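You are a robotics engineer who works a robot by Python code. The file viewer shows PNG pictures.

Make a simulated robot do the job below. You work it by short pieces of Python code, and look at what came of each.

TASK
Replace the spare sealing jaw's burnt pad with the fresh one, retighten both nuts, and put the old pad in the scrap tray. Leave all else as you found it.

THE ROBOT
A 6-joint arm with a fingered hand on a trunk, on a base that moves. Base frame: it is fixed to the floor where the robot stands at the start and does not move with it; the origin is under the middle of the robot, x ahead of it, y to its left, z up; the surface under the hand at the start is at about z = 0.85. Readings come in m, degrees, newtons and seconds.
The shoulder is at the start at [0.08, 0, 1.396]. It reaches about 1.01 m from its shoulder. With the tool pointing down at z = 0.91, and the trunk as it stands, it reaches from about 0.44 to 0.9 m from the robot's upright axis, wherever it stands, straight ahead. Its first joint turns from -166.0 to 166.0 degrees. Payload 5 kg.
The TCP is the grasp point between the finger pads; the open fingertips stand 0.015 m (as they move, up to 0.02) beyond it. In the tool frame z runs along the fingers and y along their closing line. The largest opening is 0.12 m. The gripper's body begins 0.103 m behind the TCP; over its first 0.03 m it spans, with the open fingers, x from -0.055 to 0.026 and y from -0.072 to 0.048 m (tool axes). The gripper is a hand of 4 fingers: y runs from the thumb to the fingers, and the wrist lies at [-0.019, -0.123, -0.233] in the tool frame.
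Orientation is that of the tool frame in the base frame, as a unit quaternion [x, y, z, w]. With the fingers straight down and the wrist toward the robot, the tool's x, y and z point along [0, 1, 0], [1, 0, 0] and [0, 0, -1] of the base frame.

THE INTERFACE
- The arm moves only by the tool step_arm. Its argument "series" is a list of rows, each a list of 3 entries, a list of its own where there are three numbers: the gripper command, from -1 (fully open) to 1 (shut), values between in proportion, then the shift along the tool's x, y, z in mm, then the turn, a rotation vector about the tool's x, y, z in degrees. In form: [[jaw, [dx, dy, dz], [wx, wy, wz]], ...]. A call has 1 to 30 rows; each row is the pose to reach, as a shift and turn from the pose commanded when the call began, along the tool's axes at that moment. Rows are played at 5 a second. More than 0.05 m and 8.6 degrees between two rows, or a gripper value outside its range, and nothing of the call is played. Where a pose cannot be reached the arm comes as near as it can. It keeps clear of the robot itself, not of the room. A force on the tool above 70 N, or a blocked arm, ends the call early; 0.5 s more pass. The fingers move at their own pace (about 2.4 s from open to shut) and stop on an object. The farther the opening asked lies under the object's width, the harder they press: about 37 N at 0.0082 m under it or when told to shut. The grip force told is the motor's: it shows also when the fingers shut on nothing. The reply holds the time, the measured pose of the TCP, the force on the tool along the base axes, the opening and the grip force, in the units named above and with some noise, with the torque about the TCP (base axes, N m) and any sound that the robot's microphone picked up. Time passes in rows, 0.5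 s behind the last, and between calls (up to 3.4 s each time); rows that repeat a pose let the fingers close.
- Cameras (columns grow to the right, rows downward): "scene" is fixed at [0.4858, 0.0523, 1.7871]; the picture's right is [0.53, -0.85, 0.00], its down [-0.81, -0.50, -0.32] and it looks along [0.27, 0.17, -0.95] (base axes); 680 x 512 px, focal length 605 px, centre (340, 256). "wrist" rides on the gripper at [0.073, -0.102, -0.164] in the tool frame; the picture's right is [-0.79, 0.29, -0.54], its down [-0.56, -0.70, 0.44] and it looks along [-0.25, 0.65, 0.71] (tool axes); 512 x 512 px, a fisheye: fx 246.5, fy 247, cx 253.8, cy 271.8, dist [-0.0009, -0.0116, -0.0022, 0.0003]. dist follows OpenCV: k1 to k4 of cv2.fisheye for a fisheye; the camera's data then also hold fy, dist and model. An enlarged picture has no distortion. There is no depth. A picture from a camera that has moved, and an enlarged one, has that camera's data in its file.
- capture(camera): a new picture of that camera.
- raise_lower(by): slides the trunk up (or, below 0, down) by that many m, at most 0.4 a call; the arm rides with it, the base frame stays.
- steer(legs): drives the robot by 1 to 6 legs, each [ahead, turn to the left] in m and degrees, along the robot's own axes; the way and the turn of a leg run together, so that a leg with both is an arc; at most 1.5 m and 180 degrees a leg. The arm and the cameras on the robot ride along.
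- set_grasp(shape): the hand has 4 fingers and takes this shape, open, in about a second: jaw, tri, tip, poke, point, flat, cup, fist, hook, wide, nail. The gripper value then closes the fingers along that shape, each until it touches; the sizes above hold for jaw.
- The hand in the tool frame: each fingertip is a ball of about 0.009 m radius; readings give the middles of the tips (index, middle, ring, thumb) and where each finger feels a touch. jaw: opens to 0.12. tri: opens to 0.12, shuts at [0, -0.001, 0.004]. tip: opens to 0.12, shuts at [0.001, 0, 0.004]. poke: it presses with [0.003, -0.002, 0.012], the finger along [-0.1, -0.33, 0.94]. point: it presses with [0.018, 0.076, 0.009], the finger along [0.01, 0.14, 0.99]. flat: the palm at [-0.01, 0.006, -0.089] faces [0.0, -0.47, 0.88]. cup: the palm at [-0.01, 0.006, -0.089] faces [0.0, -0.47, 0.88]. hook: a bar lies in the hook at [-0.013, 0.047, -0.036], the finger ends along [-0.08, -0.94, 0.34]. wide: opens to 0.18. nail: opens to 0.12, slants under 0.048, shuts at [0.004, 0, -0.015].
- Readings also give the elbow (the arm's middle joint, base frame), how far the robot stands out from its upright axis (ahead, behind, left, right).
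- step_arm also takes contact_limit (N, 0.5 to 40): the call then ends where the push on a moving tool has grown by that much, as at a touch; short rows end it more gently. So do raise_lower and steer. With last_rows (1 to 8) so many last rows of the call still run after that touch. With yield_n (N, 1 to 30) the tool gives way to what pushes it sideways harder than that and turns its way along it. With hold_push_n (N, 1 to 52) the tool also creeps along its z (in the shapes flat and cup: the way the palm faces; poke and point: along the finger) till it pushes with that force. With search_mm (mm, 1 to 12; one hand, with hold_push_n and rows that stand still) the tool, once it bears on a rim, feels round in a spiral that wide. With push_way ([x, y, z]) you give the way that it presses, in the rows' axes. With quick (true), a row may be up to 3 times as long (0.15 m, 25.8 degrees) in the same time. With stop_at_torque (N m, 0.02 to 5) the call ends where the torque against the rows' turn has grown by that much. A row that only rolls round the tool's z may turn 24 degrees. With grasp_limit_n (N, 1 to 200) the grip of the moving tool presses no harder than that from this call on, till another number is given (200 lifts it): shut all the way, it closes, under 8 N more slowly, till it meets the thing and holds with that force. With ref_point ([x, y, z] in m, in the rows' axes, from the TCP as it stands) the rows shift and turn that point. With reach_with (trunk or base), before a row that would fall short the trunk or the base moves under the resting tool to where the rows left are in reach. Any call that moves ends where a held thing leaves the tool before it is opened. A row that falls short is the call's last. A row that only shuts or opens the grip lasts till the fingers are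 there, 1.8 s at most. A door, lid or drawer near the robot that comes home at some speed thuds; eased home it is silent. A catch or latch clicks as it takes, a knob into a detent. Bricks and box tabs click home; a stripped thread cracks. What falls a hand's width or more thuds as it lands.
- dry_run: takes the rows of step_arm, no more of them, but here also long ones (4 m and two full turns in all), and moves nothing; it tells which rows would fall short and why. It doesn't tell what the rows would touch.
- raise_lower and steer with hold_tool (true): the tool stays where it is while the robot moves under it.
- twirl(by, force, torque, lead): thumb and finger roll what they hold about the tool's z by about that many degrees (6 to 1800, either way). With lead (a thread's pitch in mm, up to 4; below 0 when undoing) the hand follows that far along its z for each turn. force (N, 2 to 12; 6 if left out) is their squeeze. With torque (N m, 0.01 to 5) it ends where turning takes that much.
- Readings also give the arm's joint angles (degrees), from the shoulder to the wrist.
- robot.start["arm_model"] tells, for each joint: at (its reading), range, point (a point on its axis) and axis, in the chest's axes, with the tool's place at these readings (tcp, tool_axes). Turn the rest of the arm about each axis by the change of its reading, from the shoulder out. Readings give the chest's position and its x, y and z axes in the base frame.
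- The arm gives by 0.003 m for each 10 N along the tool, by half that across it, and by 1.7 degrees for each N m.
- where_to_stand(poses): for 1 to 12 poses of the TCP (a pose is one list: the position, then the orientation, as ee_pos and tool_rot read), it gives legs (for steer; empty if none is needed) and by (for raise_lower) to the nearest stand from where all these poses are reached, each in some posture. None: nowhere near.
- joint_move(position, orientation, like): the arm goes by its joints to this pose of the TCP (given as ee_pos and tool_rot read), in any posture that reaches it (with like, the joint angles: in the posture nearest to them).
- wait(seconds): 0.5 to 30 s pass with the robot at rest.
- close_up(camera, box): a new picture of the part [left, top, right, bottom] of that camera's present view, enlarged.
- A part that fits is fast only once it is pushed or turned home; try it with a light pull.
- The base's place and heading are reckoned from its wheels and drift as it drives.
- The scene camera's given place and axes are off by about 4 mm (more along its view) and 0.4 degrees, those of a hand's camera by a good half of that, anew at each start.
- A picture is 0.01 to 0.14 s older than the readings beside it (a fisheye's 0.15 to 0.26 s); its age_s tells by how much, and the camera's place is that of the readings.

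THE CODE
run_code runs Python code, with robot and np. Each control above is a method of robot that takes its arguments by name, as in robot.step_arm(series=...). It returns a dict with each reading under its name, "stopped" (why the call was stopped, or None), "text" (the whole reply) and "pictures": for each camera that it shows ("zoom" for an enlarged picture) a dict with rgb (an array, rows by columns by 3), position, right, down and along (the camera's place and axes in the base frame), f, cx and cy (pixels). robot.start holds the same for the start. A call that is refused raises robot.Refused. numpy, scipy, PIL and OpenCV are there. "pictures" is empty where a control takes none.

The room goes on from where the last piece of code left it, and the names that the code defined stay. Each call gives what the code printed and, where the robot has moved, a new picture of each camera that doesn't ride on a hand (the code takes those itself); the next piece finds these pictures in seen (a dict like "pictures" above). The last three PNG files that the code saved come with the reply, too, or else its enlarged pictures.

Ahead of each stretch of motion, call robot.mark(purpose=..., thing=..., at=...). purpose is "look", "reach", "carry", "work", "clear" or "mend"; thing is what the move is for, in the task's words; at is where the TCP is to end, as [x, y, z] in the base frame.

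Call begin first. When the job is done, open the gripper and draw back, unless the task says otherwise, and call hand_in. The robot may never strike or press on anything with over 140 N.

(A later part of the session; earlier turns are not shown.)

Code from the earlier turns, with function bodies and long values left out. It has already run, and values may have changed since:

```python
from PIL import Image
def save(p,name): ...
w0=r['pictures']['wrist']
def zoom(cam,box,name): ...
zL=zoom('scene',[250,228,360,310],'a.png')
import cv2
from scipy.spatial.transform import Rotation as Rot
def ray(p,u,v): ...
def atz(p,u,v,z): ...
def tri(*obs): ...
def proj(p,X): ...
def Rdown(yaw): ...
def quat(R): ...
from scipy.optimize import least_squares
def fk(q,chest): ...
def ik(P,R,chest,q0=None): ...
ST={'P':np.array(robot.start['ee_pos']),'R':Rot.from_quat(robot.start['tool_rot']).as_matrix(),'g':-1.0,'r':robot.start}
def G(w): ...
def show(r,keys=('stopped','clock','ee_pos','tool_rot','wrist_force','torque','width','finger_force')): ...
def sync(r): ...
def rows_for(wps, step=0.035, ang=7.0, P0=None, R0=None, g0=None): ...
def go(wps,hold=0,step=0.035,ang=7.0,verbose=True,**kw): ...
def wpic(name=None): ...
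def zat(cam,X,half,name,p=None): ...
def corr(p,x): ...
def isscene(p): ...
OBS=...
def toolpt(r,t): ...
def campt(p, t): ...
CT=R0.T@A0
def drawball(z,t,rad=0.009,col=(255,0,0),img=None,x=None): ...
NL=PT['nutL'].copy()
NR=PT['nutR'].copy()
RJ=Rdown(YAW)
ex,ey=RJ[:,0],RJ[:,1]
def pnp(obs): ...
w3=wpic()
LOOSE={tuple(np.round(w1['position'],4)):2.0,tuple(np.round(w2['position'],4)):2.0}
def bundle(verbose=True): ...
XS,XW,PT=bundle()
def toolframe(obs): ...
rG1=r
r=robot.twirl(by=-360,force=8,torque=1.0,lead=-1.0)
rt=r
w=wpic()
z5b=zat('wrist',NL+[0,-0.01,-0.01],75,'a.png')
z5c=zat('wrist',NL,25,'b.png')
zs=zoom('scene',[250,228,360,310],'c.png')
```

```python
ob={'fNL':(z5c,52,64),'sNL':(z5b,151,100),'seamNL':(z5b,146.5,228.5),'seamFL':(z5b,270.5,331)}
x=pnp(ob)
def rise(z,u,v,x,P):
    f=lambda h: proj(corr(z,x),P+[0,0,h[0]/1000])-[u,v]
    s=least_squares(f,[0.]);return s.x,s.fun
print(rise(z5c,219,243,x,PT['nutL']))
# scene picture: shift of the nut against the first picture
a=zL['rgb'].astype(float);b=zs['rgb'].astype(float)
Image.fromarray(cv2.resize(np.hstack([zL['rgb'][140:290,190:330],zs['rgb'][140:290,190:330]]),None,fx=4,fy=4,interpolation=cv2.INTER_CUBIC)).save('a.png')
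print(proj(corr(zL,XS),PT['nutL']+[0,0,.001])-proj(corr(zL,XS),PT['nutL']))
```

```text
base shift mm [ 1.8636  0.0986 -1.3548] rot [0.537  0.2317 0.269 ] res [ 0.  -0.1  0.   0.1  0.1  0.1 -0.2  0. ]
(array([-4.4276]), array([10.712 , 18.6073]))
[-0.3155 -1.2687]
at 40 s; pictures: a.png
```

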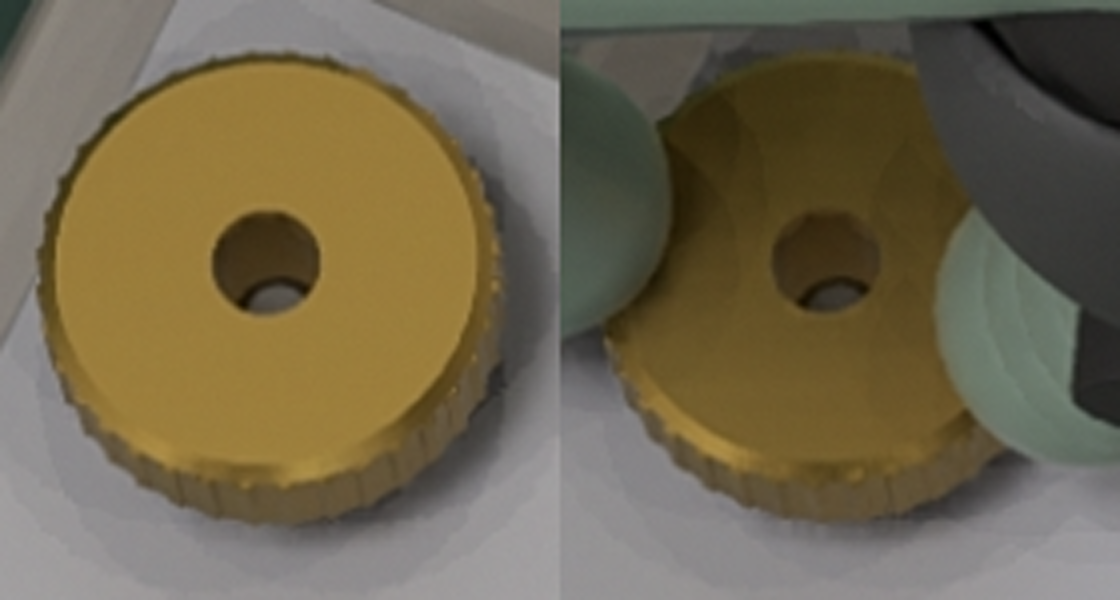

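```python
def rows_for(wps,step=0.035,ang=7.0,P0=None,R0=None,g0=None):
    P0=ST['P'] if P0 is None else P0;R0=ST['R'] if R0 is None else R0
    Pp,Rp=P0,R0;rows=[]
    for w in wps:
        P=np.array(w[0],float);R=w[1];g=w[2];st=(w[3] if len(w)>3 else None) or step;an=w[4] if len(w)>4 else ang
        rv=Rot.from_matrix(Rp.T@R).as_rotvec()
        n=max(1,int(np.ceil(np.linalg.norm(P-Pp)/st-1e-6)),int(np.ceil(np.degrees(np.linalg.norm(rv))/an-1e-6)))
        for i in range(1,n+1):
            t=i/n;Pi=Pp+(P-Pp)*t;Ri=Rp@Rot.from_rotvec(rv*t).as_matrix()
            rows.append([float(g),(R0.T@(Pi-P0)*1000).round(2).tolist(),np.degrees(Rot.from_matrix(R0.T@Ri).as_rotvec()).round(3).tolist()])
        Pp,Rp=P,R
    return rows
def yawof(R): return np.degrees(np.arctan2(R[1,1],R[0,1]))
print(yawof(ST['R']))
GL=np.array([0.6873,0.2614,0.9196])
robot.mark(purpose='mend',thing='left nut',at=GL.tolist())
r=go([(ST['P'],ST['R'],G(0.040)),(GL+[0,0,.011],Rdown(50),G(0.040)),(GL,RJ,G(0.040))],ang=8.4,hold=1,grasp_limit_n=200)
print(r['fingertips'],r.get('touch'))
robot.mark(purpose='work',thing='left nut',at=(GL+[0,0,.008]).tolist())
r=robot.twirl(by=-360,force=10,lead=-1.0);print(r['text']);rt=r
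w=wpic()
z6a=zat('wrist',NL+[0,0.008,0],50,'a.png')
```

```text
107.25031327284262
stopped: None | clock: 44.6 | ee_pos: [0.6868, 0.2609, 0.9184] | tool_rot: [0.659, 0.753, 0.0, 0.002] | wrist_force: [-0.4, -0.6, 1.2] | torque: [-0.02, 0.0, 0.0] | width: 0.0407 | finger_force: 0.0
[[-0.0001, 0.0288, 0.0051], [-0.0118, -0.005, -0.0558], [-0.0333, -0.0076, -0.066], [0.0003, -0.0309, 0.0043]] None
clock: 94.3
ee_pos: [0.6887, 0.262, 0.9249]
tool_rot: [0.194, 0.981, 0.0, -0.001]
wrist_force: [0.0, 0.6, 0.8]
mean force: [-0.09, 0.0, 0.03]
torque: [0.02, 0.02, -0.01]
width: 0.0293
finger_force: 0.0
shape: tip
fingertips: [[0.0012, 0.0237, 0.0048], [-0.0106, -0.0042, -0.0577], [-0.0333, -0.0076, -0.066], [-0.0007, -0.0258, 0.004]]
joint angles: [-13.7, 38.3, 0.0, 81.6, 29.3, -95.3, -44.8]
elbow: [0.3569, 0.0689, 1.0219]
trunk travel left (down, up): [-0.597, 0.243]
robot x, y, heading: [-0.0001, 0.0015, -0.0]
stands out: [0.755, 0.296, 0.338, 0.338]
chest position: [0.0012, 0.0, 1.3185]
chest axes: [[1.0, 0.0, -0.0001], [0.0, 1.0, -0.0001], [0.0001, 0.0001, 1.0]]
fingers rolled: -360.0
strokes: 5
at 94 s; pictures: scene, a.png
```

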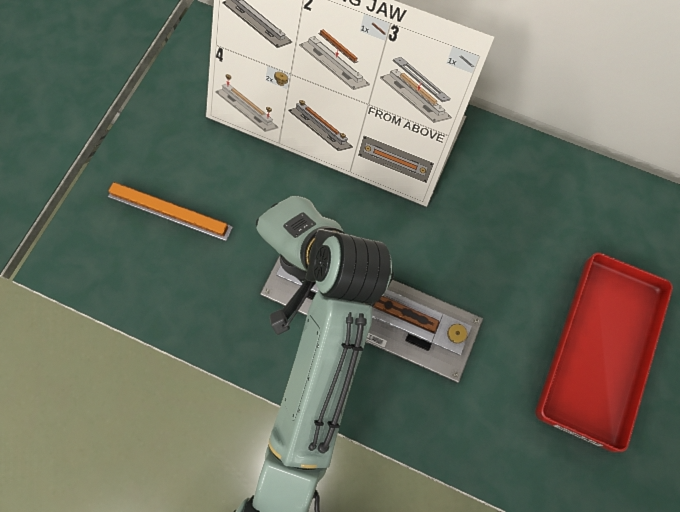

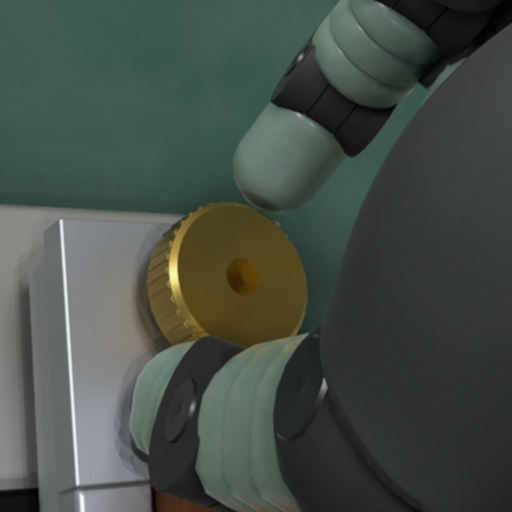

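```python
sync(rt);ST['g']=G(0.0293)
save(w,'w.png')
z6b=zat('wrist',NL+[-0.01,-0.01,-0.02],80,'a.png')
for n in('nutL','fFL','fNL','sFL','pFL','sNL','seamFL','seamNL'):print(n,proj(corr(z6b,XW),PT[n]),proj(corr(z6a,XW),PT[n]))
z6c=zat('wrist',PT['sNR'],60,'b.png')
for n in('nutR','fNR','sNR','pNR','seamNR'):print(n,proj(corr(z6c,XW),PT[n]))
```

```text
nutL [320.3516 166.6855] [234.5264 275.2614]
fFL [342.5156 139.5895] [275.2685 225.4533]
fNL [225.077  132.9851] [ 59.3916 213.3129]
sFL [337.006 148.196] [265.1408 241.2738]
pFL [342.9612 136.3412] [276.0878 219.4821]
sNL [125.6808 138.7468] [-123.3198  223.9042]
seamFL [361.2843 267.8541] [309.7694 461.2309]
seamNL [234.1336 278.1146] [ 76.0394 480.0918]
nutR [ 501.6857 1204.6764]
fNR [ 361.469  1427.7469]
sNR [ 175.5908 1351.6356]
pNR [ 121.582  1467.5909]
seamNR [331.0999 921.4293]
at 94 s; pictures: w.png, a.png, b.png
```

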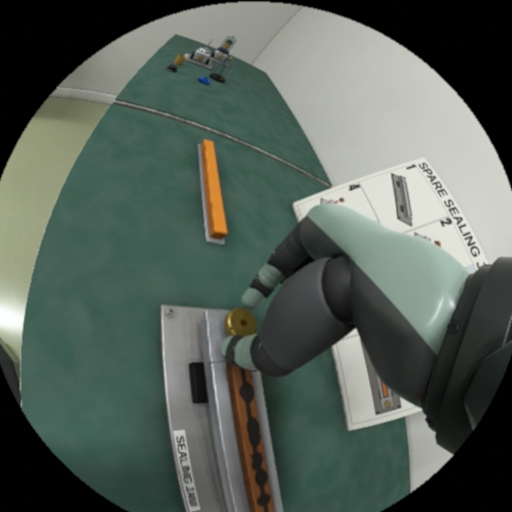

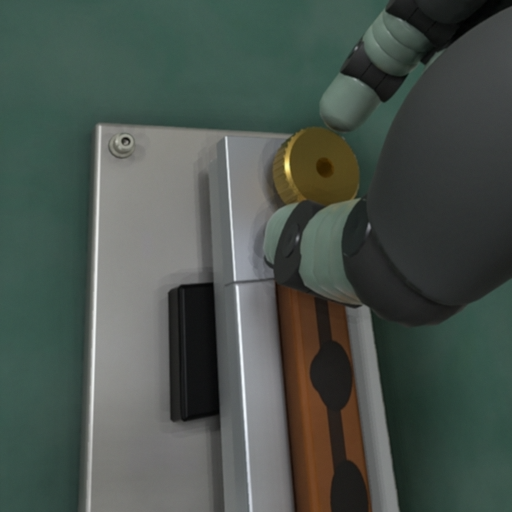

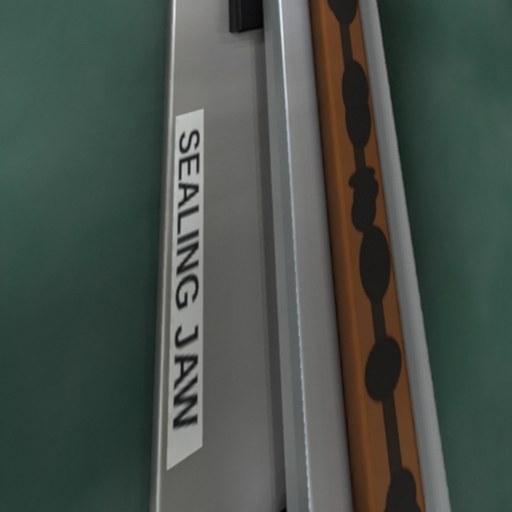

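```python
def pnp(obs,sp=1.5,sr=0.2,verbose=True):
    def f(x): return np.concatenate([proj(corr(p,XW+x),PT[n])-[u,v] for n,(p,u,v) in obs.items()]+[x[:3]/sp,x[3:]/sr])
    s=least_squares(f,np.zeros(6));p=list(obs.values())[0][0];A=np.array([p['right'],p['down'],p['along']]).T
    if verbose: print('base shift mm',A@s.x[:3],'rot',A@s.x[3:],'res',s.fun[:-6].round(1))
    return XW+s.x
ob={'fNL':(z6a,61,220),'seamNL':(z6a,78,487),'sNL':(z6b,126,142)}
x=pnp(ob);h,res=rise(z6a,244,276,x,PT['nutL']);print(h,res)
Pt,Rt=toolframe(ob);print(Pt,Rt.T@(PT['nutL']+[0,0,h[0]/1000]-Pt)*1000)
for P in (GL,NR):
  q=None
  for y in (-70,-60,-50,-30,7,50,90,100,110,120):
    q,e=ik(np.array(P),Rdown(y),np.array([0,0,1.3185]),q);print(y,q.round(0),round(e,1))
r=robot.dry_run(series=[[0.3,[0,0,0],[0,0,a]] for a in (20,40,60,80,100,110,120,130)]);print(r['text'])
```

```text
base shift mm [-0.5055  0.7935  0.2278] rot [0.0687 0.0008 0.0001] res [-0.1 -0.3 -0.1  0.2  0.4  0.1]
[2.8308] [0.5709 1.003 ]
base shift mm [-0.5055  0.7935  0.2278] rot [0.0687 0.0008 0.0001] res [-0.1 -0.3 -0.1  0.2  0.4  0.1]
[0.6916 0.263  0.9284] [ 4.2292 -1.9554  4.7999]
-70 [ -34.   48.    0.   62.  -40. -114.   89.] 0.0
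-60 [ -34.   44.    0.   69.  -40. -111.   79.] 0.0
-50 [ -34.   41.    0.   75.  -39. -107.   69.] 0.0
-30 [ -32.   36.    0.   86.  -33. -100.   50.] 0.0
7 [-25.  30.   0.  95. -11. -90.  15.] 0.0
50 [-16.  34.   0.  89.  20. -91. -28.] 0.0
90 [ -12.   45.    0.   68.   37. -101.  -66.] 0.0
100 [ -13.   48.    0.   61.   38. -104.  -76.] 0.0
110 [ -13.   53.    0.   53.   38. -106.  -86.] 0.0
120 [ -14.   57.    0.   43.   37. -108.  -97.] 0.0
-70 [ -10.   37.    0.   82.  -39. -108.   64.] 0.0
-60 [  -9.   35.    0.   87.  -35. -104.   55.] 0.0
-50 [  -8.   32.    0.   92.  -31. -100.   46.] 0.0
-30 [ -4.  29.   0.  97. -20. -94.  27.] 0.0
7 [  4.  29.   0.  98.   7. -90.  -9.] 0.0
50 [ 11.  37.   0.  83.  32. -98. -50.] 0.0
90 [  11.   50.    0.   57.   39. -110.  -88.] 0.0
100 [  10.   55.    0.   48.   38. -112.  -98.] 0.0
110 [   9.   59.    0.   38.   35. -114. -109.] 0.0
120 [   8.   66.    0.   24.   31. -112. -122.] 0.0
every row is in reach
fingertips at the last pose, as now bent (base frame): [[0.7, 0.241, 0.92], [0.676, 0.26, 0.982], [0.655, 0.253, 0.991], [0.676, 0.284, 0.921]]
at 94 s; pictures: scene
```

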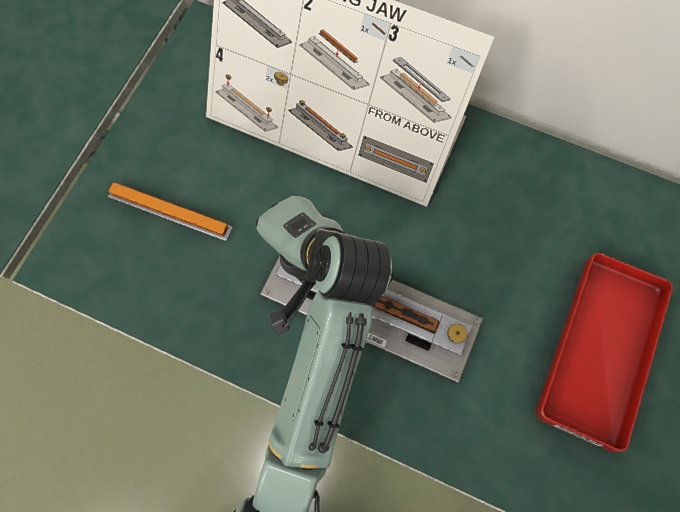

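```python
def toolframe(obs,**kw):
    x=pnp(obs,**kw)-XW;p=corr(list(obs.values())[0][0],x);A=np.array([p['right'],p['down'],p['along']]).T
    return campt(p,[0,0,0]),A@CT.T
Pt,Rt=toolframe(ob);print(Pt,campt(w,[0,0,0]),rt['ee_pos'],Rt.T@(PT['nutL']+[0,0,h[0]/1000]-Pt)*1000)
```

```text
base shift mm [-0.5055  0.7935  0.2278] rot [0.0687 0.0008 0.0001] res [-0.1 -0.3 -0.1  0.2  0.4  0.1]
[0.6883 0.2642 0.9262] [0.6888 0.2632 0.9259] [0.6887, 0.262, 0.9249] [ 0.7269 -1.7682  2.5969]
at 94 s; pictures: none, as the robot has not moved
```

```python
def parse(r):
    t=r.get('touch');return t
def stroke(C,y0,y1,dz,gopen=G(0.040),grip=14,ang=18,hold=2,**kw):
    C=np.array(C,float);wps=[]
    if ST['g']>gopen+.02: wps.append((ST['P'],ST['R'],gopen))
    wps.append((C,Rdown(y0),gopen,None,21))
    wps.append((C,Rdown(y0),G(0.016)))
    wps.append((C+[0,0,dz],Rdown(y1),G(0.016),None,ang))
    r=go(wps,hold=hold,grasp_limit_n=grip,verbose=False,**kw)
    print(r['stopped'],r['clock'],r['ee_pos'],'yaw %.0f'%yawof(Rot.from_quat(r['tool_rot']).as_matrix()),'F',r.get('mean force',r['wrist_force']),'T',r['torque'],r['width'],r['finger_force'],r.get('touch'))
    return r
CL=np.array([0.6873,0.2612,0.9213])
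robot.mark(purpose='work',thing='left nut',at=(CL+[0,0,.007]).tolist())
try:
    r=stroke(CL,-50,94,0.002)
except robot.Refused as e: print(e)
w=wpic()
z7a=zat('wrist',NL+[-0.005,-0.005,-0.005],60,'a.png')
for n in('nutL','fFL','fNL','sFL','pFL','sNL','seamFL','seamNL'):print(n,proj(corr(z7a,XW),PT[n]))
```

```text
None 99.6 [0.6871, 0.2609, 0.9214] yaw 94 F [3.49, -1.24, -1.25] T [-0.02, 0.02, -0.01] 0.0239 14.4 [[0.0017, 0.0137, 0.0057], None, None, [0.0005, -0.0126, 0.0031]]
nutL [282.9815 215.4242]
fFL [336.4094 225.4593]
fNL [176.7736 132.4795]
sFL [332.5151 270.7253]
pFL [349.0973 264.8784]
sNL [ 53.943  114.2369]
seamFL [290.1137 407.5187]
seamNL [102.383  314.0592]
at 100 s; pictures: scene, a.png
```

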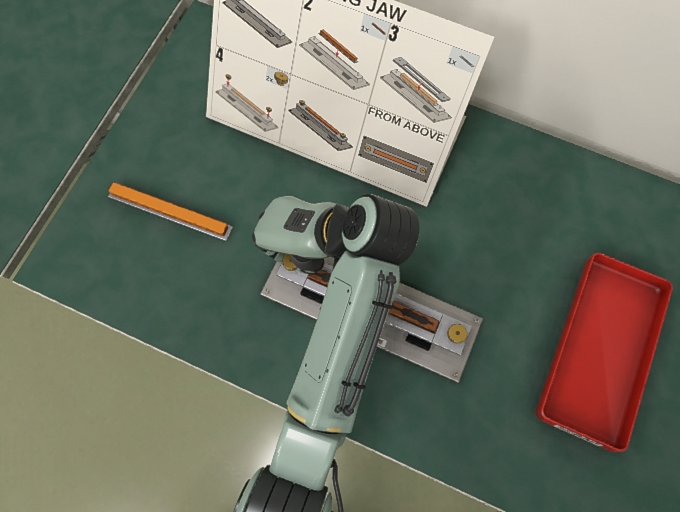

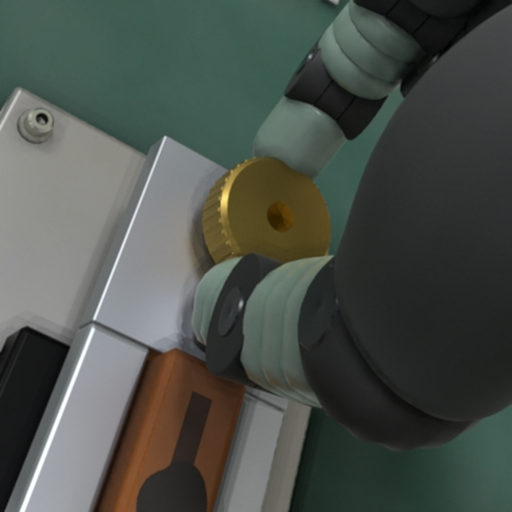

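```python
ob={'fNL':(z7a,165,136),'seamNL':(z7a,93,322),'sNL':(z7a,42,119),'seamFL':(z7a,283,411)}
x=pnp(ob);h,res=rise(z7a,280,216,x,PT['nutL']);print(h,res)
Pt,Rt=toolframe(ob);print(Pt,Rt.T@(PT['nutL']+[0,0,h[0]/1000]-Pt)*1000)
CL=np.array([0.6876,0.2612,0.9225])
for i in range(2):
    r=stroke(CL,-50,94,0.0025);CL[2]+=0.0006
w=wpic()
z7a=zat('wrist',NL+[-0.005,-0.005,-0.005],60,'a.png')
```

```text
base shift mm [0.4989 1.6281 0.1567] rot [ 0.2611  0.0383 -0.5306] res [ 1.3  0.5 -1.  -1.4  1.  -0.2 -0.9  1.2]
[2.5733] [-0.2563 -0.4362]
base shift mm [0.4989 1.6281 0.1567] rot [ 0.2611  0.0383 -0.5306] res [ 1.3  0.5 -1.  -1.4  1.  -0.2 -0.9  1.2]
[0.6884 0.2638 0.9215] [ 1.4164 -0.852  -1.802 ]
None 106.5 [0.6881, 0.2614, 0.924] yaw 94 F [1.08, 1.85, -1.59] T [0.05, -0.02, -0.03] 0.0233 14.0 [[0.0021, 0.0127, 0.0049], None, None, [-0.0009, -0.0144, 0.0029]]
None 112.5 [0.687, 0.2612, 0.9235] yaw 94 F [1.62, -0.47, -2.63] T [0.01, -0.02, -0.02] 0.0218 13.8 [[0.0016, 0.0149, 0.0047], None, None, [-0.0011, -0.0135, 0.0043]]
at 113 s; pictures: scene, a.png
```

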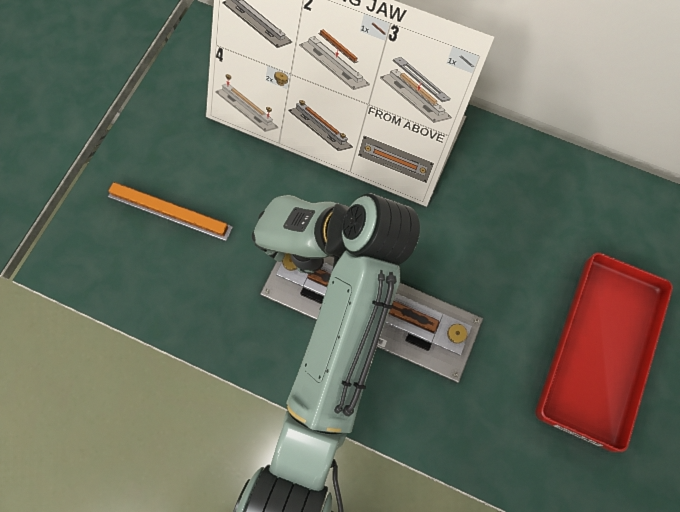

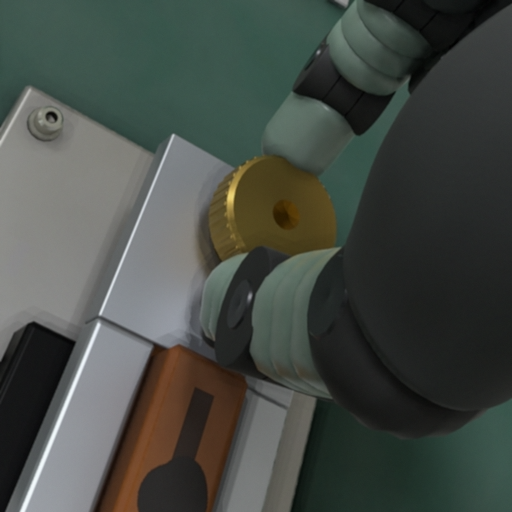

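```python
ob={'fNL':(z7a,173,134),'seamNL':(z7a,99.5,317),'sNL':(z7a,52,117),'seamFL':(z7a,288,408)}
x=pnp(ob);h,res=rise(z7a,286.5,214.5,x,PT['nutL']);print(h,res)
Pt,Rt=toolframe(ob);print(Pt,Rt.T@(PT['nutL']+[0,0,h[0]/1000]-Pt)*1000)
zs=zoom('scene',[250,228,360,310],'c.png')
Image.fromarray(cv2.resize(np.hstack([zL['rgb'][140:290,190:330],zs['rgb'][140:290,190:330]]),None,fx=4,fy=4,interpolation=cv2.INTER_CUBIC)).save('a.png')
print(r['fingertips'])
```

```text
base shift mm [ 0.9264  1.7133 -1.4766] rot [ 0.0939  0.0381 -0.0985] res [ 0.7  0.9  0.1 -0.2 -0.  -0.3 -0.7 -0.4]
[2.7587] [-0.7286 -1.2497]
base shift mm [ 0.9264  1.7133 -1.4766] rot [ 0.0939  0.0381 -0.0985] res [ 0.7  0.9  0.1 -0.2 -0.  -0.3 -0.7 -0.4]
[0.688  0.2634 0.9238] [ 1.037  -0.5163  0.2712]
[[0.0021, 0.0203, 0.0053], [-0.0109, -0.0032, -0.0693], [-0.0331, -0.0051, -0.0781], [0.0, -0.0207, 0.0029]]
at 113 s; pictures: c.png, a.png
```

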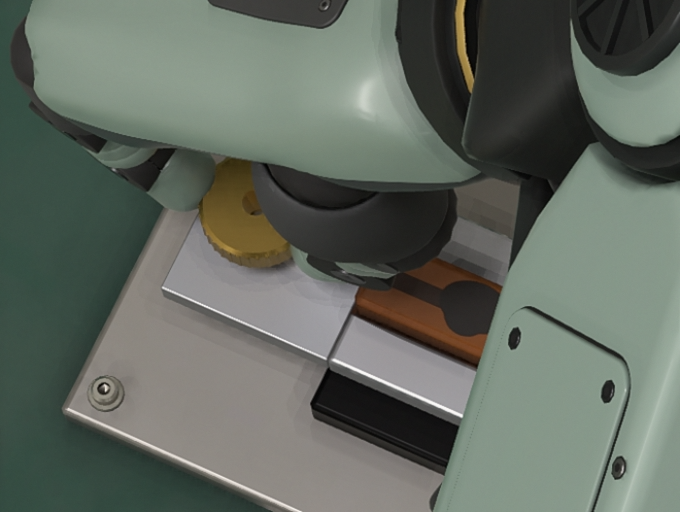

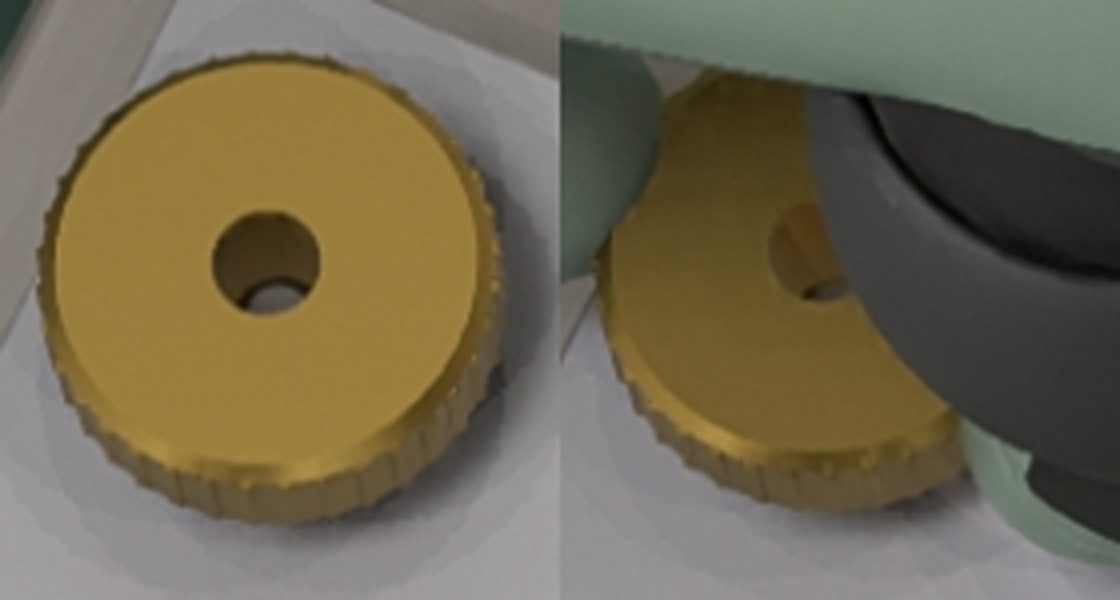

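```python
turnsL=2.81
def unscrew(C,turns,y0,y1,n,z0):
    for i in range(n):
        C=np.array([C[0],C[1],z0+turns*0.001])
        r=stroke(C,y0,y1,0.004,ang=20);turns+=(y1-y0)/360
        extra=[k for k in r if k not in rG1 and k!='mean force']
        if extra: print({k:r[k] for k in extra})
        if r['stopped'] or r['mean force'][2]>-1.5 or np.hypot(*r['mean force'][:2])>8: break
    print('turns',turns)
    return turns,r
turnsL,r=unscrew(CL,turnsL,-56,104,6,0.9196)
w=wpic()
z7a=zat('wrist',NL+[-0.005,-0.005,-0.005],60,'a.png')
```

```text
None 119.4 [0.6888, 0.26, 0.9244] yaw 104 F [2.6, -0.28, -3.23] T [0.0, -0.03, -0.03] 0.0219 13.5 [[0.0016, 0.0142, 0.005], None, None, [-0.0014, -0.0143, 0.0033]]
None 126.1 [0.6883, 0.26, 0.9249] yaw 104 F [1.47, 0.82, -6.32] T [0.03, -0.03, -0.07] 0.0207 14.1 [[0.0011, 0.0128, 0.0049], None, None, [0.0006, -0.0144, 0.0029]]
None 133.6 [0.6878, 0.26, 0.9252] yaw 104 F [2.13, 0.51, -5.27] T [0.04, -0.01, -0.07] 0.0218 13.7 [[0.0005, 0.0139, 0.0047], None, None, [0.001, -0.0141, 0.0034]]
None 141.3 [0.6875, 0.2604, 0.929] yaw 104 F [-0.26, -0.04, -0.85] T [0.01, -0.01, 0.0] 0.0242 14.0 [[0.0014, 0.0153, 0.005], None, None, [0.0007, -0.0123, 0.0035]]
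turns 4.587777777777778
at 141 s; pictures: scene, a.png
```

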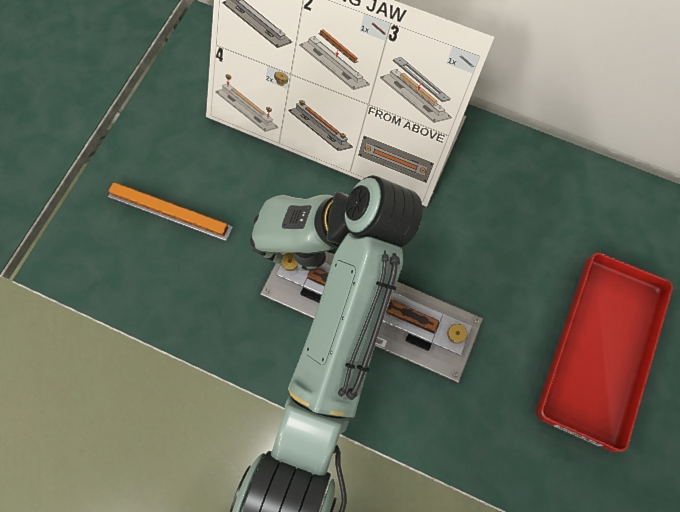

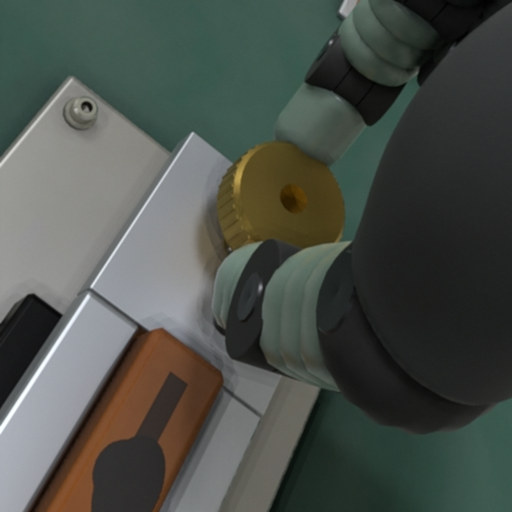

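```python
PKL=np.array([0.595,0.335,0.869])
robot.mark(purpose='carry',thing='left nut',at=PKL.tolist())
g=ST['g'];P=ST['P'].copy()
r=go([(P+[0,0,.012],ST['R'],g,0.006),(P+[0,0,.026],ST['R'],g),((P+PKL)/2*[1,1,0]+[0,0,.945],Rdown(55),g),(PKL+[0,0,.012],RJ,g)],ang=8.3,hold=1)
print(r.get('touch'))
w=wpic()
z8=zat('wrist',campt(w,[0,0,.005]),45,'a.png')
```

```text
stopped: None | clock: 144.9 | ee_pos: [0.5933, 0.3348, 0.8825] | tool_rot: [0.657, 0.754, -0.001, 0.001] | wrist_force: [0.5, 0.0, -1.6] | torque: [-0.03, 0.02, 0.0] | width: 0.024 | finger_force: 13.9
[[0.0022, 0.0139, 0.0047], None, None, [0.0008, -0.0122, 0.0032]]
at 145 s; pictures: scene, a.png
```

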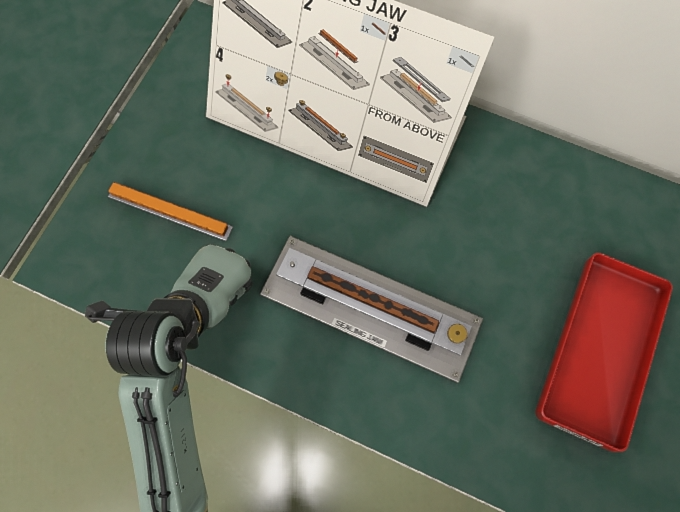

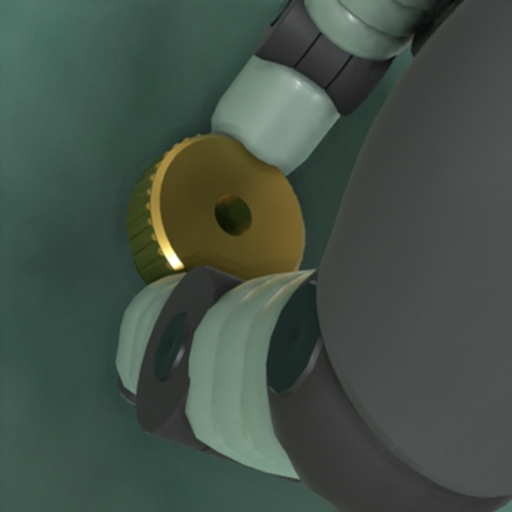

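```python
r=go([(PKL+[0,0,-.004],RJ,g,0.002)],contact_limit=3)
print(r['text'])
```

```text
stopped: stopped in row 8: the force on the tool changed by as much as was asked; the commanded pose now lies on the row's line, as far along as the tool got | clock: 147.0 | ee_pos: [0.5938, 0.3342, 0.8694] | tool_rot: [0.656, 0.754, -0.002, 0.002] | wrist_force: [0.3, 0.0, -0.1] | torque: [-0.02, 0.02, -0.01] | width: 0.0266 | finger_force: 14.4
clock: 147.0
ee_pos: [0.5938, 0.3342, 0.8694]
tool_rot: [0.656, 0.754, -0.002, 0.002]
wrist_force: [0.3, 0.0, -0.1]
torque: [-0.02, 0.02, -0.01]
width: 0.0266
finger_force: 14.4
shape: tip
fingertips: [[0.0012, 0.0192, 0.0038], [-0.0109, -0.0025, -0.0692], [-0.0328, -0.0047, -0.0779], [-0.0002, -0.0208, 0.0026]]
touch: [[0.0017, 0.0153, 0.005], -, -, [-0.0002, -0.0123, 0.0029]]
joint angles: [-37.1, 21.8, 0.0, 100.3, -17.2, -88.9, 24.2]
elbow: [0.2293, 0.1108, 0.9556]
joints allow a turn about the tool's z of: [60.0, -160.0]
trunk travel left (down, up): [-0.597, 0.243]
robot x, y, heading: [-0.0001, 0.0015, -0.0]
stands out: [0.648, 0.296, 0.409, 0.338]
chest position: [-0.0009, -0.0007, 1.3183]
chest axes: [[1.0, 0.0, 0.0001], [0.0, 1.0, 0.0], [-0.0001, 0.0, 1.0]]
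stopped in row 8: the force on the tool changed by as much as was asked; the commanded pose now lies on the row's line, as far along as the tool got
at 147 s; pictures: scene
```

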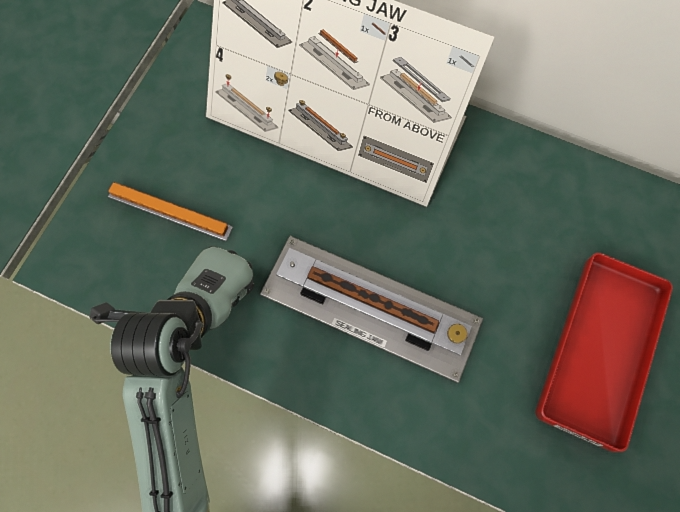

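```python
PKL=np.array(r['ee_pos']);rPKL=r
go_=G(0.042)
robot.mark(purpose='clear',thing='left nut',at=(PKL+[0,0,.04]).tolist())
NR=PT['nutR'].copy()
r=go([(ST['P'],RJ,go_),(PKL+[0,0,.04],RJ,go_,0.02)],verbose=False)
robot.mark(purpose='reach',thing='right nut',at=[NR[0],NR[1],0.92])
r=go([([0.625,0.26,0.955],Rdown(-6),go_),([NR[0]-.005,NR[1]+.02,0.955],Rdown(-46),go_),([NR[0],NR[1]-.001,0.942],Rdown(-52),go_)],step=0.04,ang=8,hold=2)
w=wpic('w.png');rR=r
z9=zat('wrist',NR+[-0.005,0.0,-0.015],65,'a.png')
for n in('nutR','fFR','fNR','sFR','sNR','pNR','seamFR','seamNR','burnR'):print(n,proj(corr(z9,XW),PT[n]))
zL2=zoom('scene',[250,228,360,310],'b.png')
print(campt(w,[0,0,0]))
```

```text
stopped: None | clock: 151.1 | ee_pos: [0.7229, -0.0037, 0.9398] | tool_rot: [0.945, 0.327, 0.001, -0.001] | wrist_force: [0.3, 0.2, -0.5] | torque: [-0.03, -0.03, 0.02] | width: 0.0437 | finger_force: 0.0
nutR [272.8683 189.1379]
fFR [239.031  112.3168]
fNR [323.8728 251.1698]
sFR [173.9805  82.3209]
sNR [319.5539 322.9502]
pNR [339.8022 333.1294]
seamFR [108.552  186.7337]
seamNR [203.5523 348.4263]
burnR [143.3199 276.322 ]
[ 0.722  -0.0042  0.9406]
at 151 s; pictures: scene, w.png, a.png, b.png
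```

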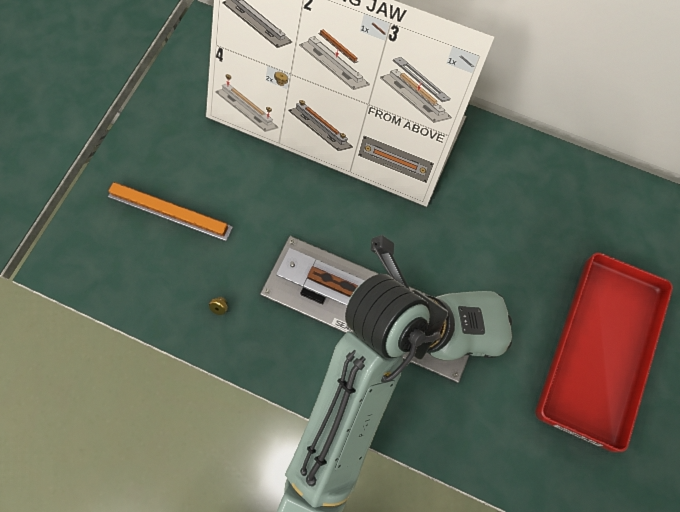

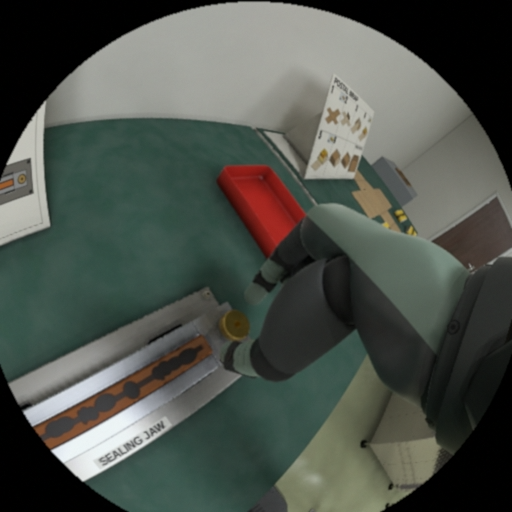

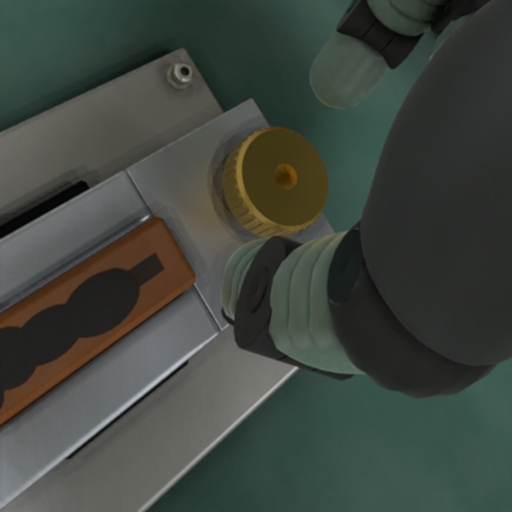

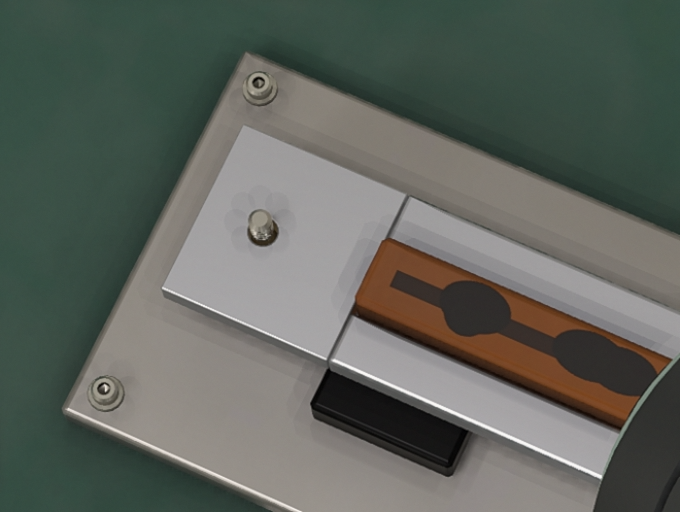

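```python
r=robot.wait(seconds=0.5);show(r);rR=r
w=wpic()
z9=zat('wrist',NR+[-0.005,0.0,-0.015],65,'a.png')
for n in('nutR','fFR','fNR','sFR','sNR','pNR','seamFR','seamNR','burnR'):print(n,proj(corr(z9,XW),PT[n]))
zn1=zoom('scene',[188,282,248,327],'b.png')
print(campt(w,[0,0,0]))
```

```text
stopped: None | clock: 151.7 | ee_pos: [0.7228, -0.0037, 0.9398] | tool_rot: [0.945, 0.327, 0.001, -0.001] | wrist_force: [0.6, 0.0, 0.3] | torque: [0.02, 0.01, -0.01] | width: 0.0437 | finger_force: 0.0
nutR [273.1177 188.8878]
fFR [239.2729 112.1121]
fNR [324.0714 251.0007]
sFR [174.2012  82.1645]
sNR [319.6978 322.864 ]
pNR [339.9352 333.0668]
seamFR [108.8146 186.4368]
seamNR [203.7607 348.1795]
burnR [143.5713 276.0089]
[ 0.722  -0.0041  0.9406]
at 152 s; pictures: scene, a.png, b.png
```

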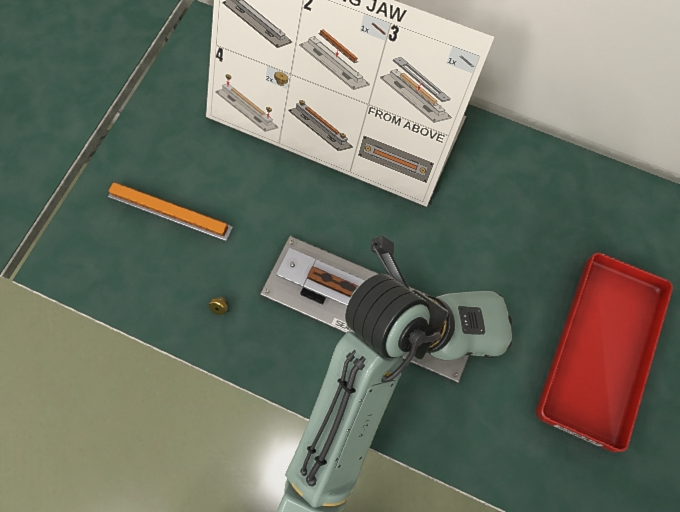

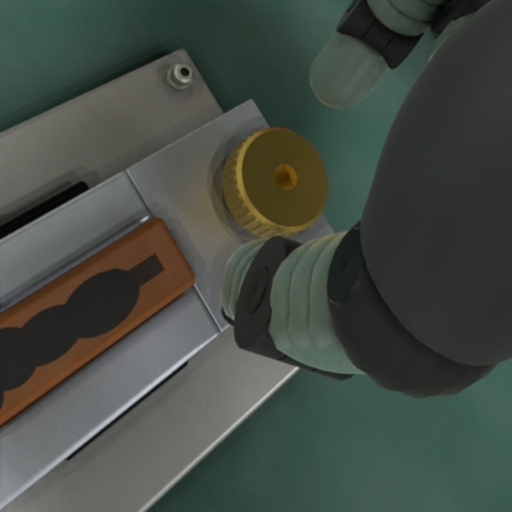

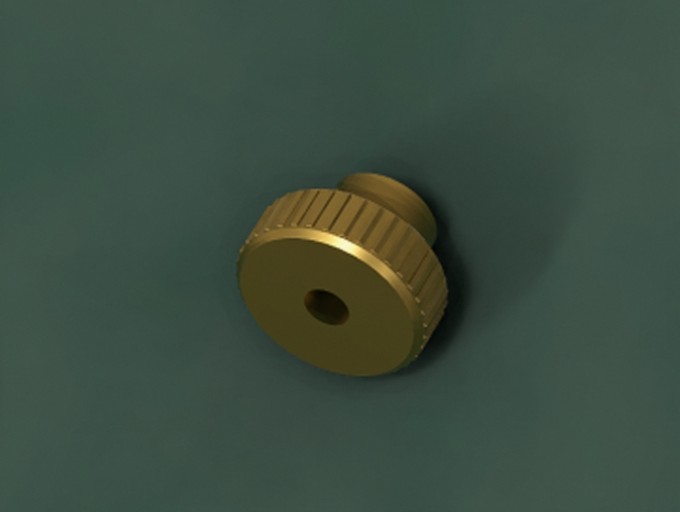

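```python
new={'nutR':(z9,286,177),'sFR':(z9,184.5,72),'burnR':(z9,160,261.5)}
# the frame has shifted a little since the left nut came off, so only its right end is used
new.update({'fFR':(z9,251.5,99),'seamFR':(z9,126,172),'seamNR':(z9,222,333)})
for n,o in new.items(): OBS[n].append(o)
for k in list(LOOSE): LOOSE[k]=2.0
for z in (w0,w3,w): LOOSE[tuple(np.round(z['position'],4))]=1.0
XS,XW,PT=bundle()
Pt,Rt=toolframe(new);print(Pt,'nut in tool',Rt.T@(PT['nutR']-Pt)*1000,'in base',(PT['nutR']-Pt)*1000,rR['ee_pos'],ST['P'])
```

```text
scene [ 0.3948 -0.1812 -7.822  -0.0912  0.0822 -0.1014] wrist [ 3.1827  1.3113 -1.3965  0.0997  0.2303 -0.0024] rms 0.5585175250309848
[0.5054 0.4507 1.1939] [-0.38 -0.52 -0.15  0.05 -0.   -0.04]
[0.5774 0.3227 1.2106] [ 1.39  0.84  1.7  -0.08 -0.22  0.18]
[0.5777 0.3224 1.1305] [ 0.21 -0.14  0.46  0.02  0.    0.06]
[0.5778 0.3219 1.0822] [ 1.53  0.63 -0.49  0.03  0.12 -0.05]
[0.7164 0.1214 1.1046] [-1.54  0.69 -0.13 -0.07 -0.01  0.04]
nutL [0.6877 0.2615 0.9203] [1.5 1.1 2.2]
nutR [ 0.7231 -0.0059  0.9202] [1.5 1.9 2.2]
fFL [0.7088 0.2811 0.9012] [1.6 1.1 2.2]
fNL [0.6621 0.2749 0.9012] [1.5 1.1 2.2]
fNR [ 0.702  -0.0254  0.9012] [1.5 2.  2.2]
fFR [ 0.7485 -0.0192  0.9012] [1.6 2.  2.2]
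sFL [0.7299 0.2935 0.864 ] [1.7 1.2 2.3]
sNL [0.639  0.2813 0.864 ] [1.5 1.1 2.3]
sNR [ 0.6807 -0.0377  0.864 ] [1.5 2.1 2.3]
sFR [ 0.7719 -0.0254  0.8639] [1.7 2.1 2.3]
seamFL [0.715  0.2356 0.9013] [1.5 1.2 2.2]
seamNL [0.6683 0.2292 0.9012] [1.5 1.1 2.2]
seamNR [0.6958 0.0197 0.9012] [1.5 1.8 2.2]
seamFR [0.7423 0.026  0.9012] [1.5 1.8 2.2]
pNR [ 0.6736 -0.0471  0.8579] [1.5 2.1 2.3]
pFL [0.7371 0.3025 0.8579] [1.7 1.2 2.3]
bNL [0.6358 0.6053 0.8526] [2.1 1.9 2.5]
bNR [0.677  0.3895 0.8526] [1.8 1.2 2.5]
bFR [0.7024 0.3944 0.8526] [1.8 1.3 2.6]
burnR [0.718  0.031  0.9107] [1.5 1.8 2.2]
base shift mm [ 0.2055  1.3115 -1.1328] rot [ 0.07   -0.0165 -0.2016] res [ 1.1 -1.1  0.9 -0.1  0.6 -0.3  0.3  1.1 -0.8  0.8 -2.  -0.2]
[ 0.7218 -0.0027  0.9393] nut in tool [-1.0218  3.3317 19.047 ] in base [  1.2593  -3.2715 -19.0438] [0.7228, -0.0037, 0.9398] [ 0.722  -0.0035  0.942 ]
at 152 s; pictures: none, as the robot has not moved
```

```python
CRc=ST['P']+np.array([0.0013,-0.0033,-0.0202])   # in the commanded frame
print(CRc)
robot.mark(purpose='reach',thing='right nut',at=CRc.tolist())
r=go([(CRc+[0,0,.012],Rdown(-52),go_),(CRc,Rdown(-52),go_,0.006),(CRc,Rdown(-52),go_),(CRc,Rdown(-52),G(0.016))],hold=3,grasp_limit_n=24)
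print(r.get('mean force'),r.get('touch'),r['fingertips'])
```

```text
[ 0.7233 -0.0068  0.9218]
stopped: None | clock: 154.2 | ee_pos: [0.7235, -0.0064, 0.9196] | tool_rot: [0.945, 0.328, 0.0, -0.001] | wrist_force: [-0.6, 1.0, 0.3] | torque: [0.05, 0.0, -0.01] | width: 0.0241 | finger_force: 10.9
[-0.02, 0.23, 0.29] [[0.0001, 0.0146, 0.005], None, None, [0.0004, -0.0137, 0.0029]] [[0.0023, 0.0202, 0.0037], [-0.0112, -0.0037, -0.0689], [-0.0328, -0.006, -0.0762], [0.0, -0.0205, 0.0018]]
at 154 s; pictures: scene
```

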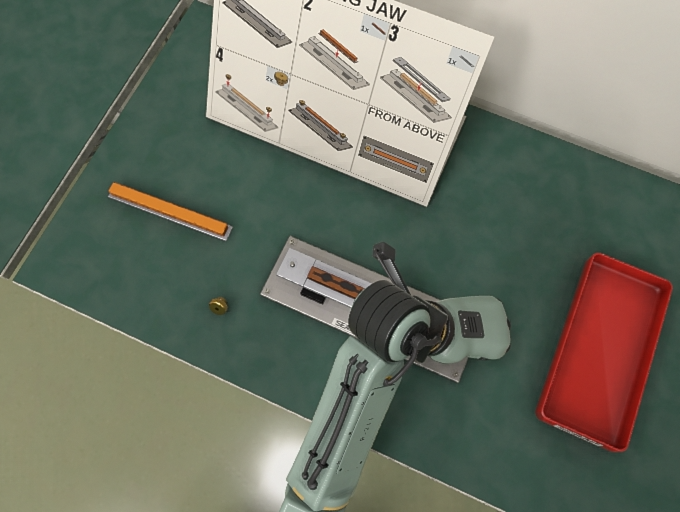

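```python
robot.mark(purpose='work',thing='right nut',at=(CRc+[0,0,.007]).tolist())
r=go([(CRc,Rdown(-36),G(0.016),None,4)],hold=2)
print(r.get('mean force'),r.get('touch'),r['fingertips'])
```

```text
stopped: None | clock: 155.9 | ee_pos: [0.7234, -0.007, 0.9202] | tool_rot: [0.892, 0.451, 0.001, 0.0] | wrist_force: [-0.9, 0.1, 0.6] | torque: [-0.01, -0.03, -0.05] | width: 0.0229 | finger_force: 22.4
[-0.46, 0.78, -0.22] [[0.0005, 0.015, 0.0049], None, None, [0.002, -0.0137, 0.0031]] [[0.0008, 0.02, 0.0054], [-0.0104, -0.003, -0.069], [-0.0326, -0.0043, -0.0781], [0.001, -0.0198, 0.003]]
at 156 s; pictures: scene
```

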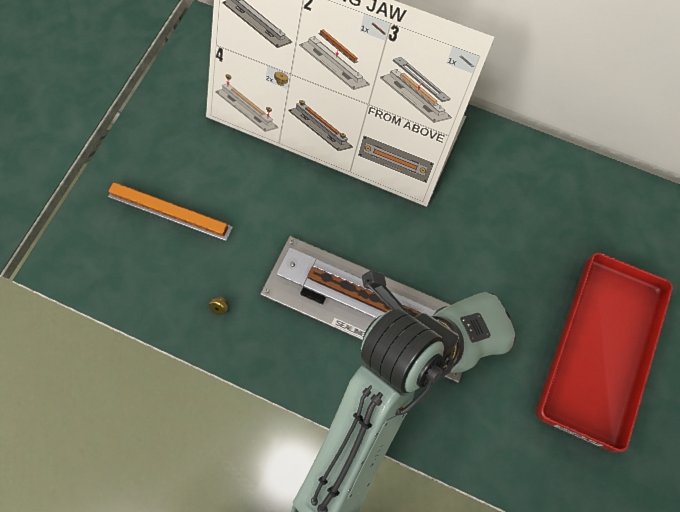

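```python
r=go([(CRc+[0,0,.0004],Rdown(94),G(0.016),None,19)],grasp_limit_n=14)
turnsR=146/360
while turnsR<6:
    C=CRc+[0,0,turnsR*0.001]
    pull=turnsR>3.1
    r=stroke(C,-66,94,0.004 if pull else 0.0005,ang=20,hold=2 if pull else 0);turnsR+=160/360
    F=r.get('mean force',r['wrist_force'])
    if r['stopped'] or (pull and F[2]>-1.5) or np.hypot(*F[:2])>8: break
print(turnsR)
w=wpic()
z7a=zat('wrist',NR+[-0.005,-0.005,-0.005],60,'a.png')
```

```text
stopped: None | clock: 158.1 | ee_pos: [0.7243, -0.0073, 0.9201] | tool_rot: [-0.034, 0.999, 0.001, 0.0] | wrist_force: [1.3, -1.7, 0.0] | torque: [-0.04, 0.02, -0.01] | width: 0.0217 | finger_force: 14.2
None 164.6 [0.7241, -0.0072, 0.9206] yaw 94 F [5.1, -1.3, 0.6] T [0.01, 0.0, -0.03] 0.027 13.9 [[-0.0001, 0.0145, 0.0042], None, None, [-0.0012, -0.0129, 0.0032]]
None 171.4 [0.724, -0.0073, 0.9218] yaw 94 F [6.2, 0.8, -0.2] T [-0.01, -0.06, -0.06] 0.0213 13.9 [[0.002, 0.0143, 0.0048], None, None, [-0.0007, -0.0139, 0.0032]]
None 178.4 [0.7242, -0.0072, 0.9224] yaw 94 F [5.3, 0.3, 0.3] T [-0.01, -0.03, -0.03] 0.02 13.7 [[0.0013, 0.0135, 0.0048], None, None, [-0.0021, -0.0129, 0.0034]]
None 185.5 [0.7247, -0.0069, 0.9224] yaw 94 F [1.9, 1.0, 0.3] T [0.0, -0.01, -0.04] 0.0228 13.9 [[0.0012, 0.0142, 0.0054], None, None, [-0.0001, -0.0129, 0.0026]]
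None 192.1 [0.7249, -0.0066, 0.9231] yaw 94 F [5.4, 1.8, -0.1] T [0.02, -0.03, -0.05] 0.0194 13.7 [[0.0022, 0.0141, 0.0045], None, None, [-0.0001, -0.0141, 0.004]]
None 199.8 [0.7233, -0.0066, 0.9234] yaw 94 F [3.5, -0.6, -0.2] T [0.0, -0.01, -0.06] 0.0224 14.4 [[0.0016, 0.014, 0.0051], None, None, [-0.0013, -0.0133, 0.0024]]
None 206.6 [0.7242, -0.0067, 0.9236] yaw 94 F [2.7, 3.6, 0.1] T [0.06, -0.02, 0.0] 0.0221 14.1 [[-0.0001, 0.0132, 0.005], None, None, [0.0002, -0.0143, 0.0029]]
None 214.2 [0.7232, -0.0075, 0.9254] yaw 94 F [3.01, 1.38, -5.43] T [0.03, 0.04, -0.02] 0.0253 13.7 [[0.0001, 0.0138, 0.0038], None, None, [0.0001, -0.0143, 0.0026]]
None 221.5 [0.7206, -0.0062, 0.9282] yaw 94 F [-0.14, -0.21, -1.0] T [-0.01, -0.02, 0.01] 0.024 6.8 [[0.0016, 0.0134, 0.0049], None, None, [-0.0011, -0.0129, 0.0032]]
4.405555555555556
at 221 s; pictures: scene, a.png
```

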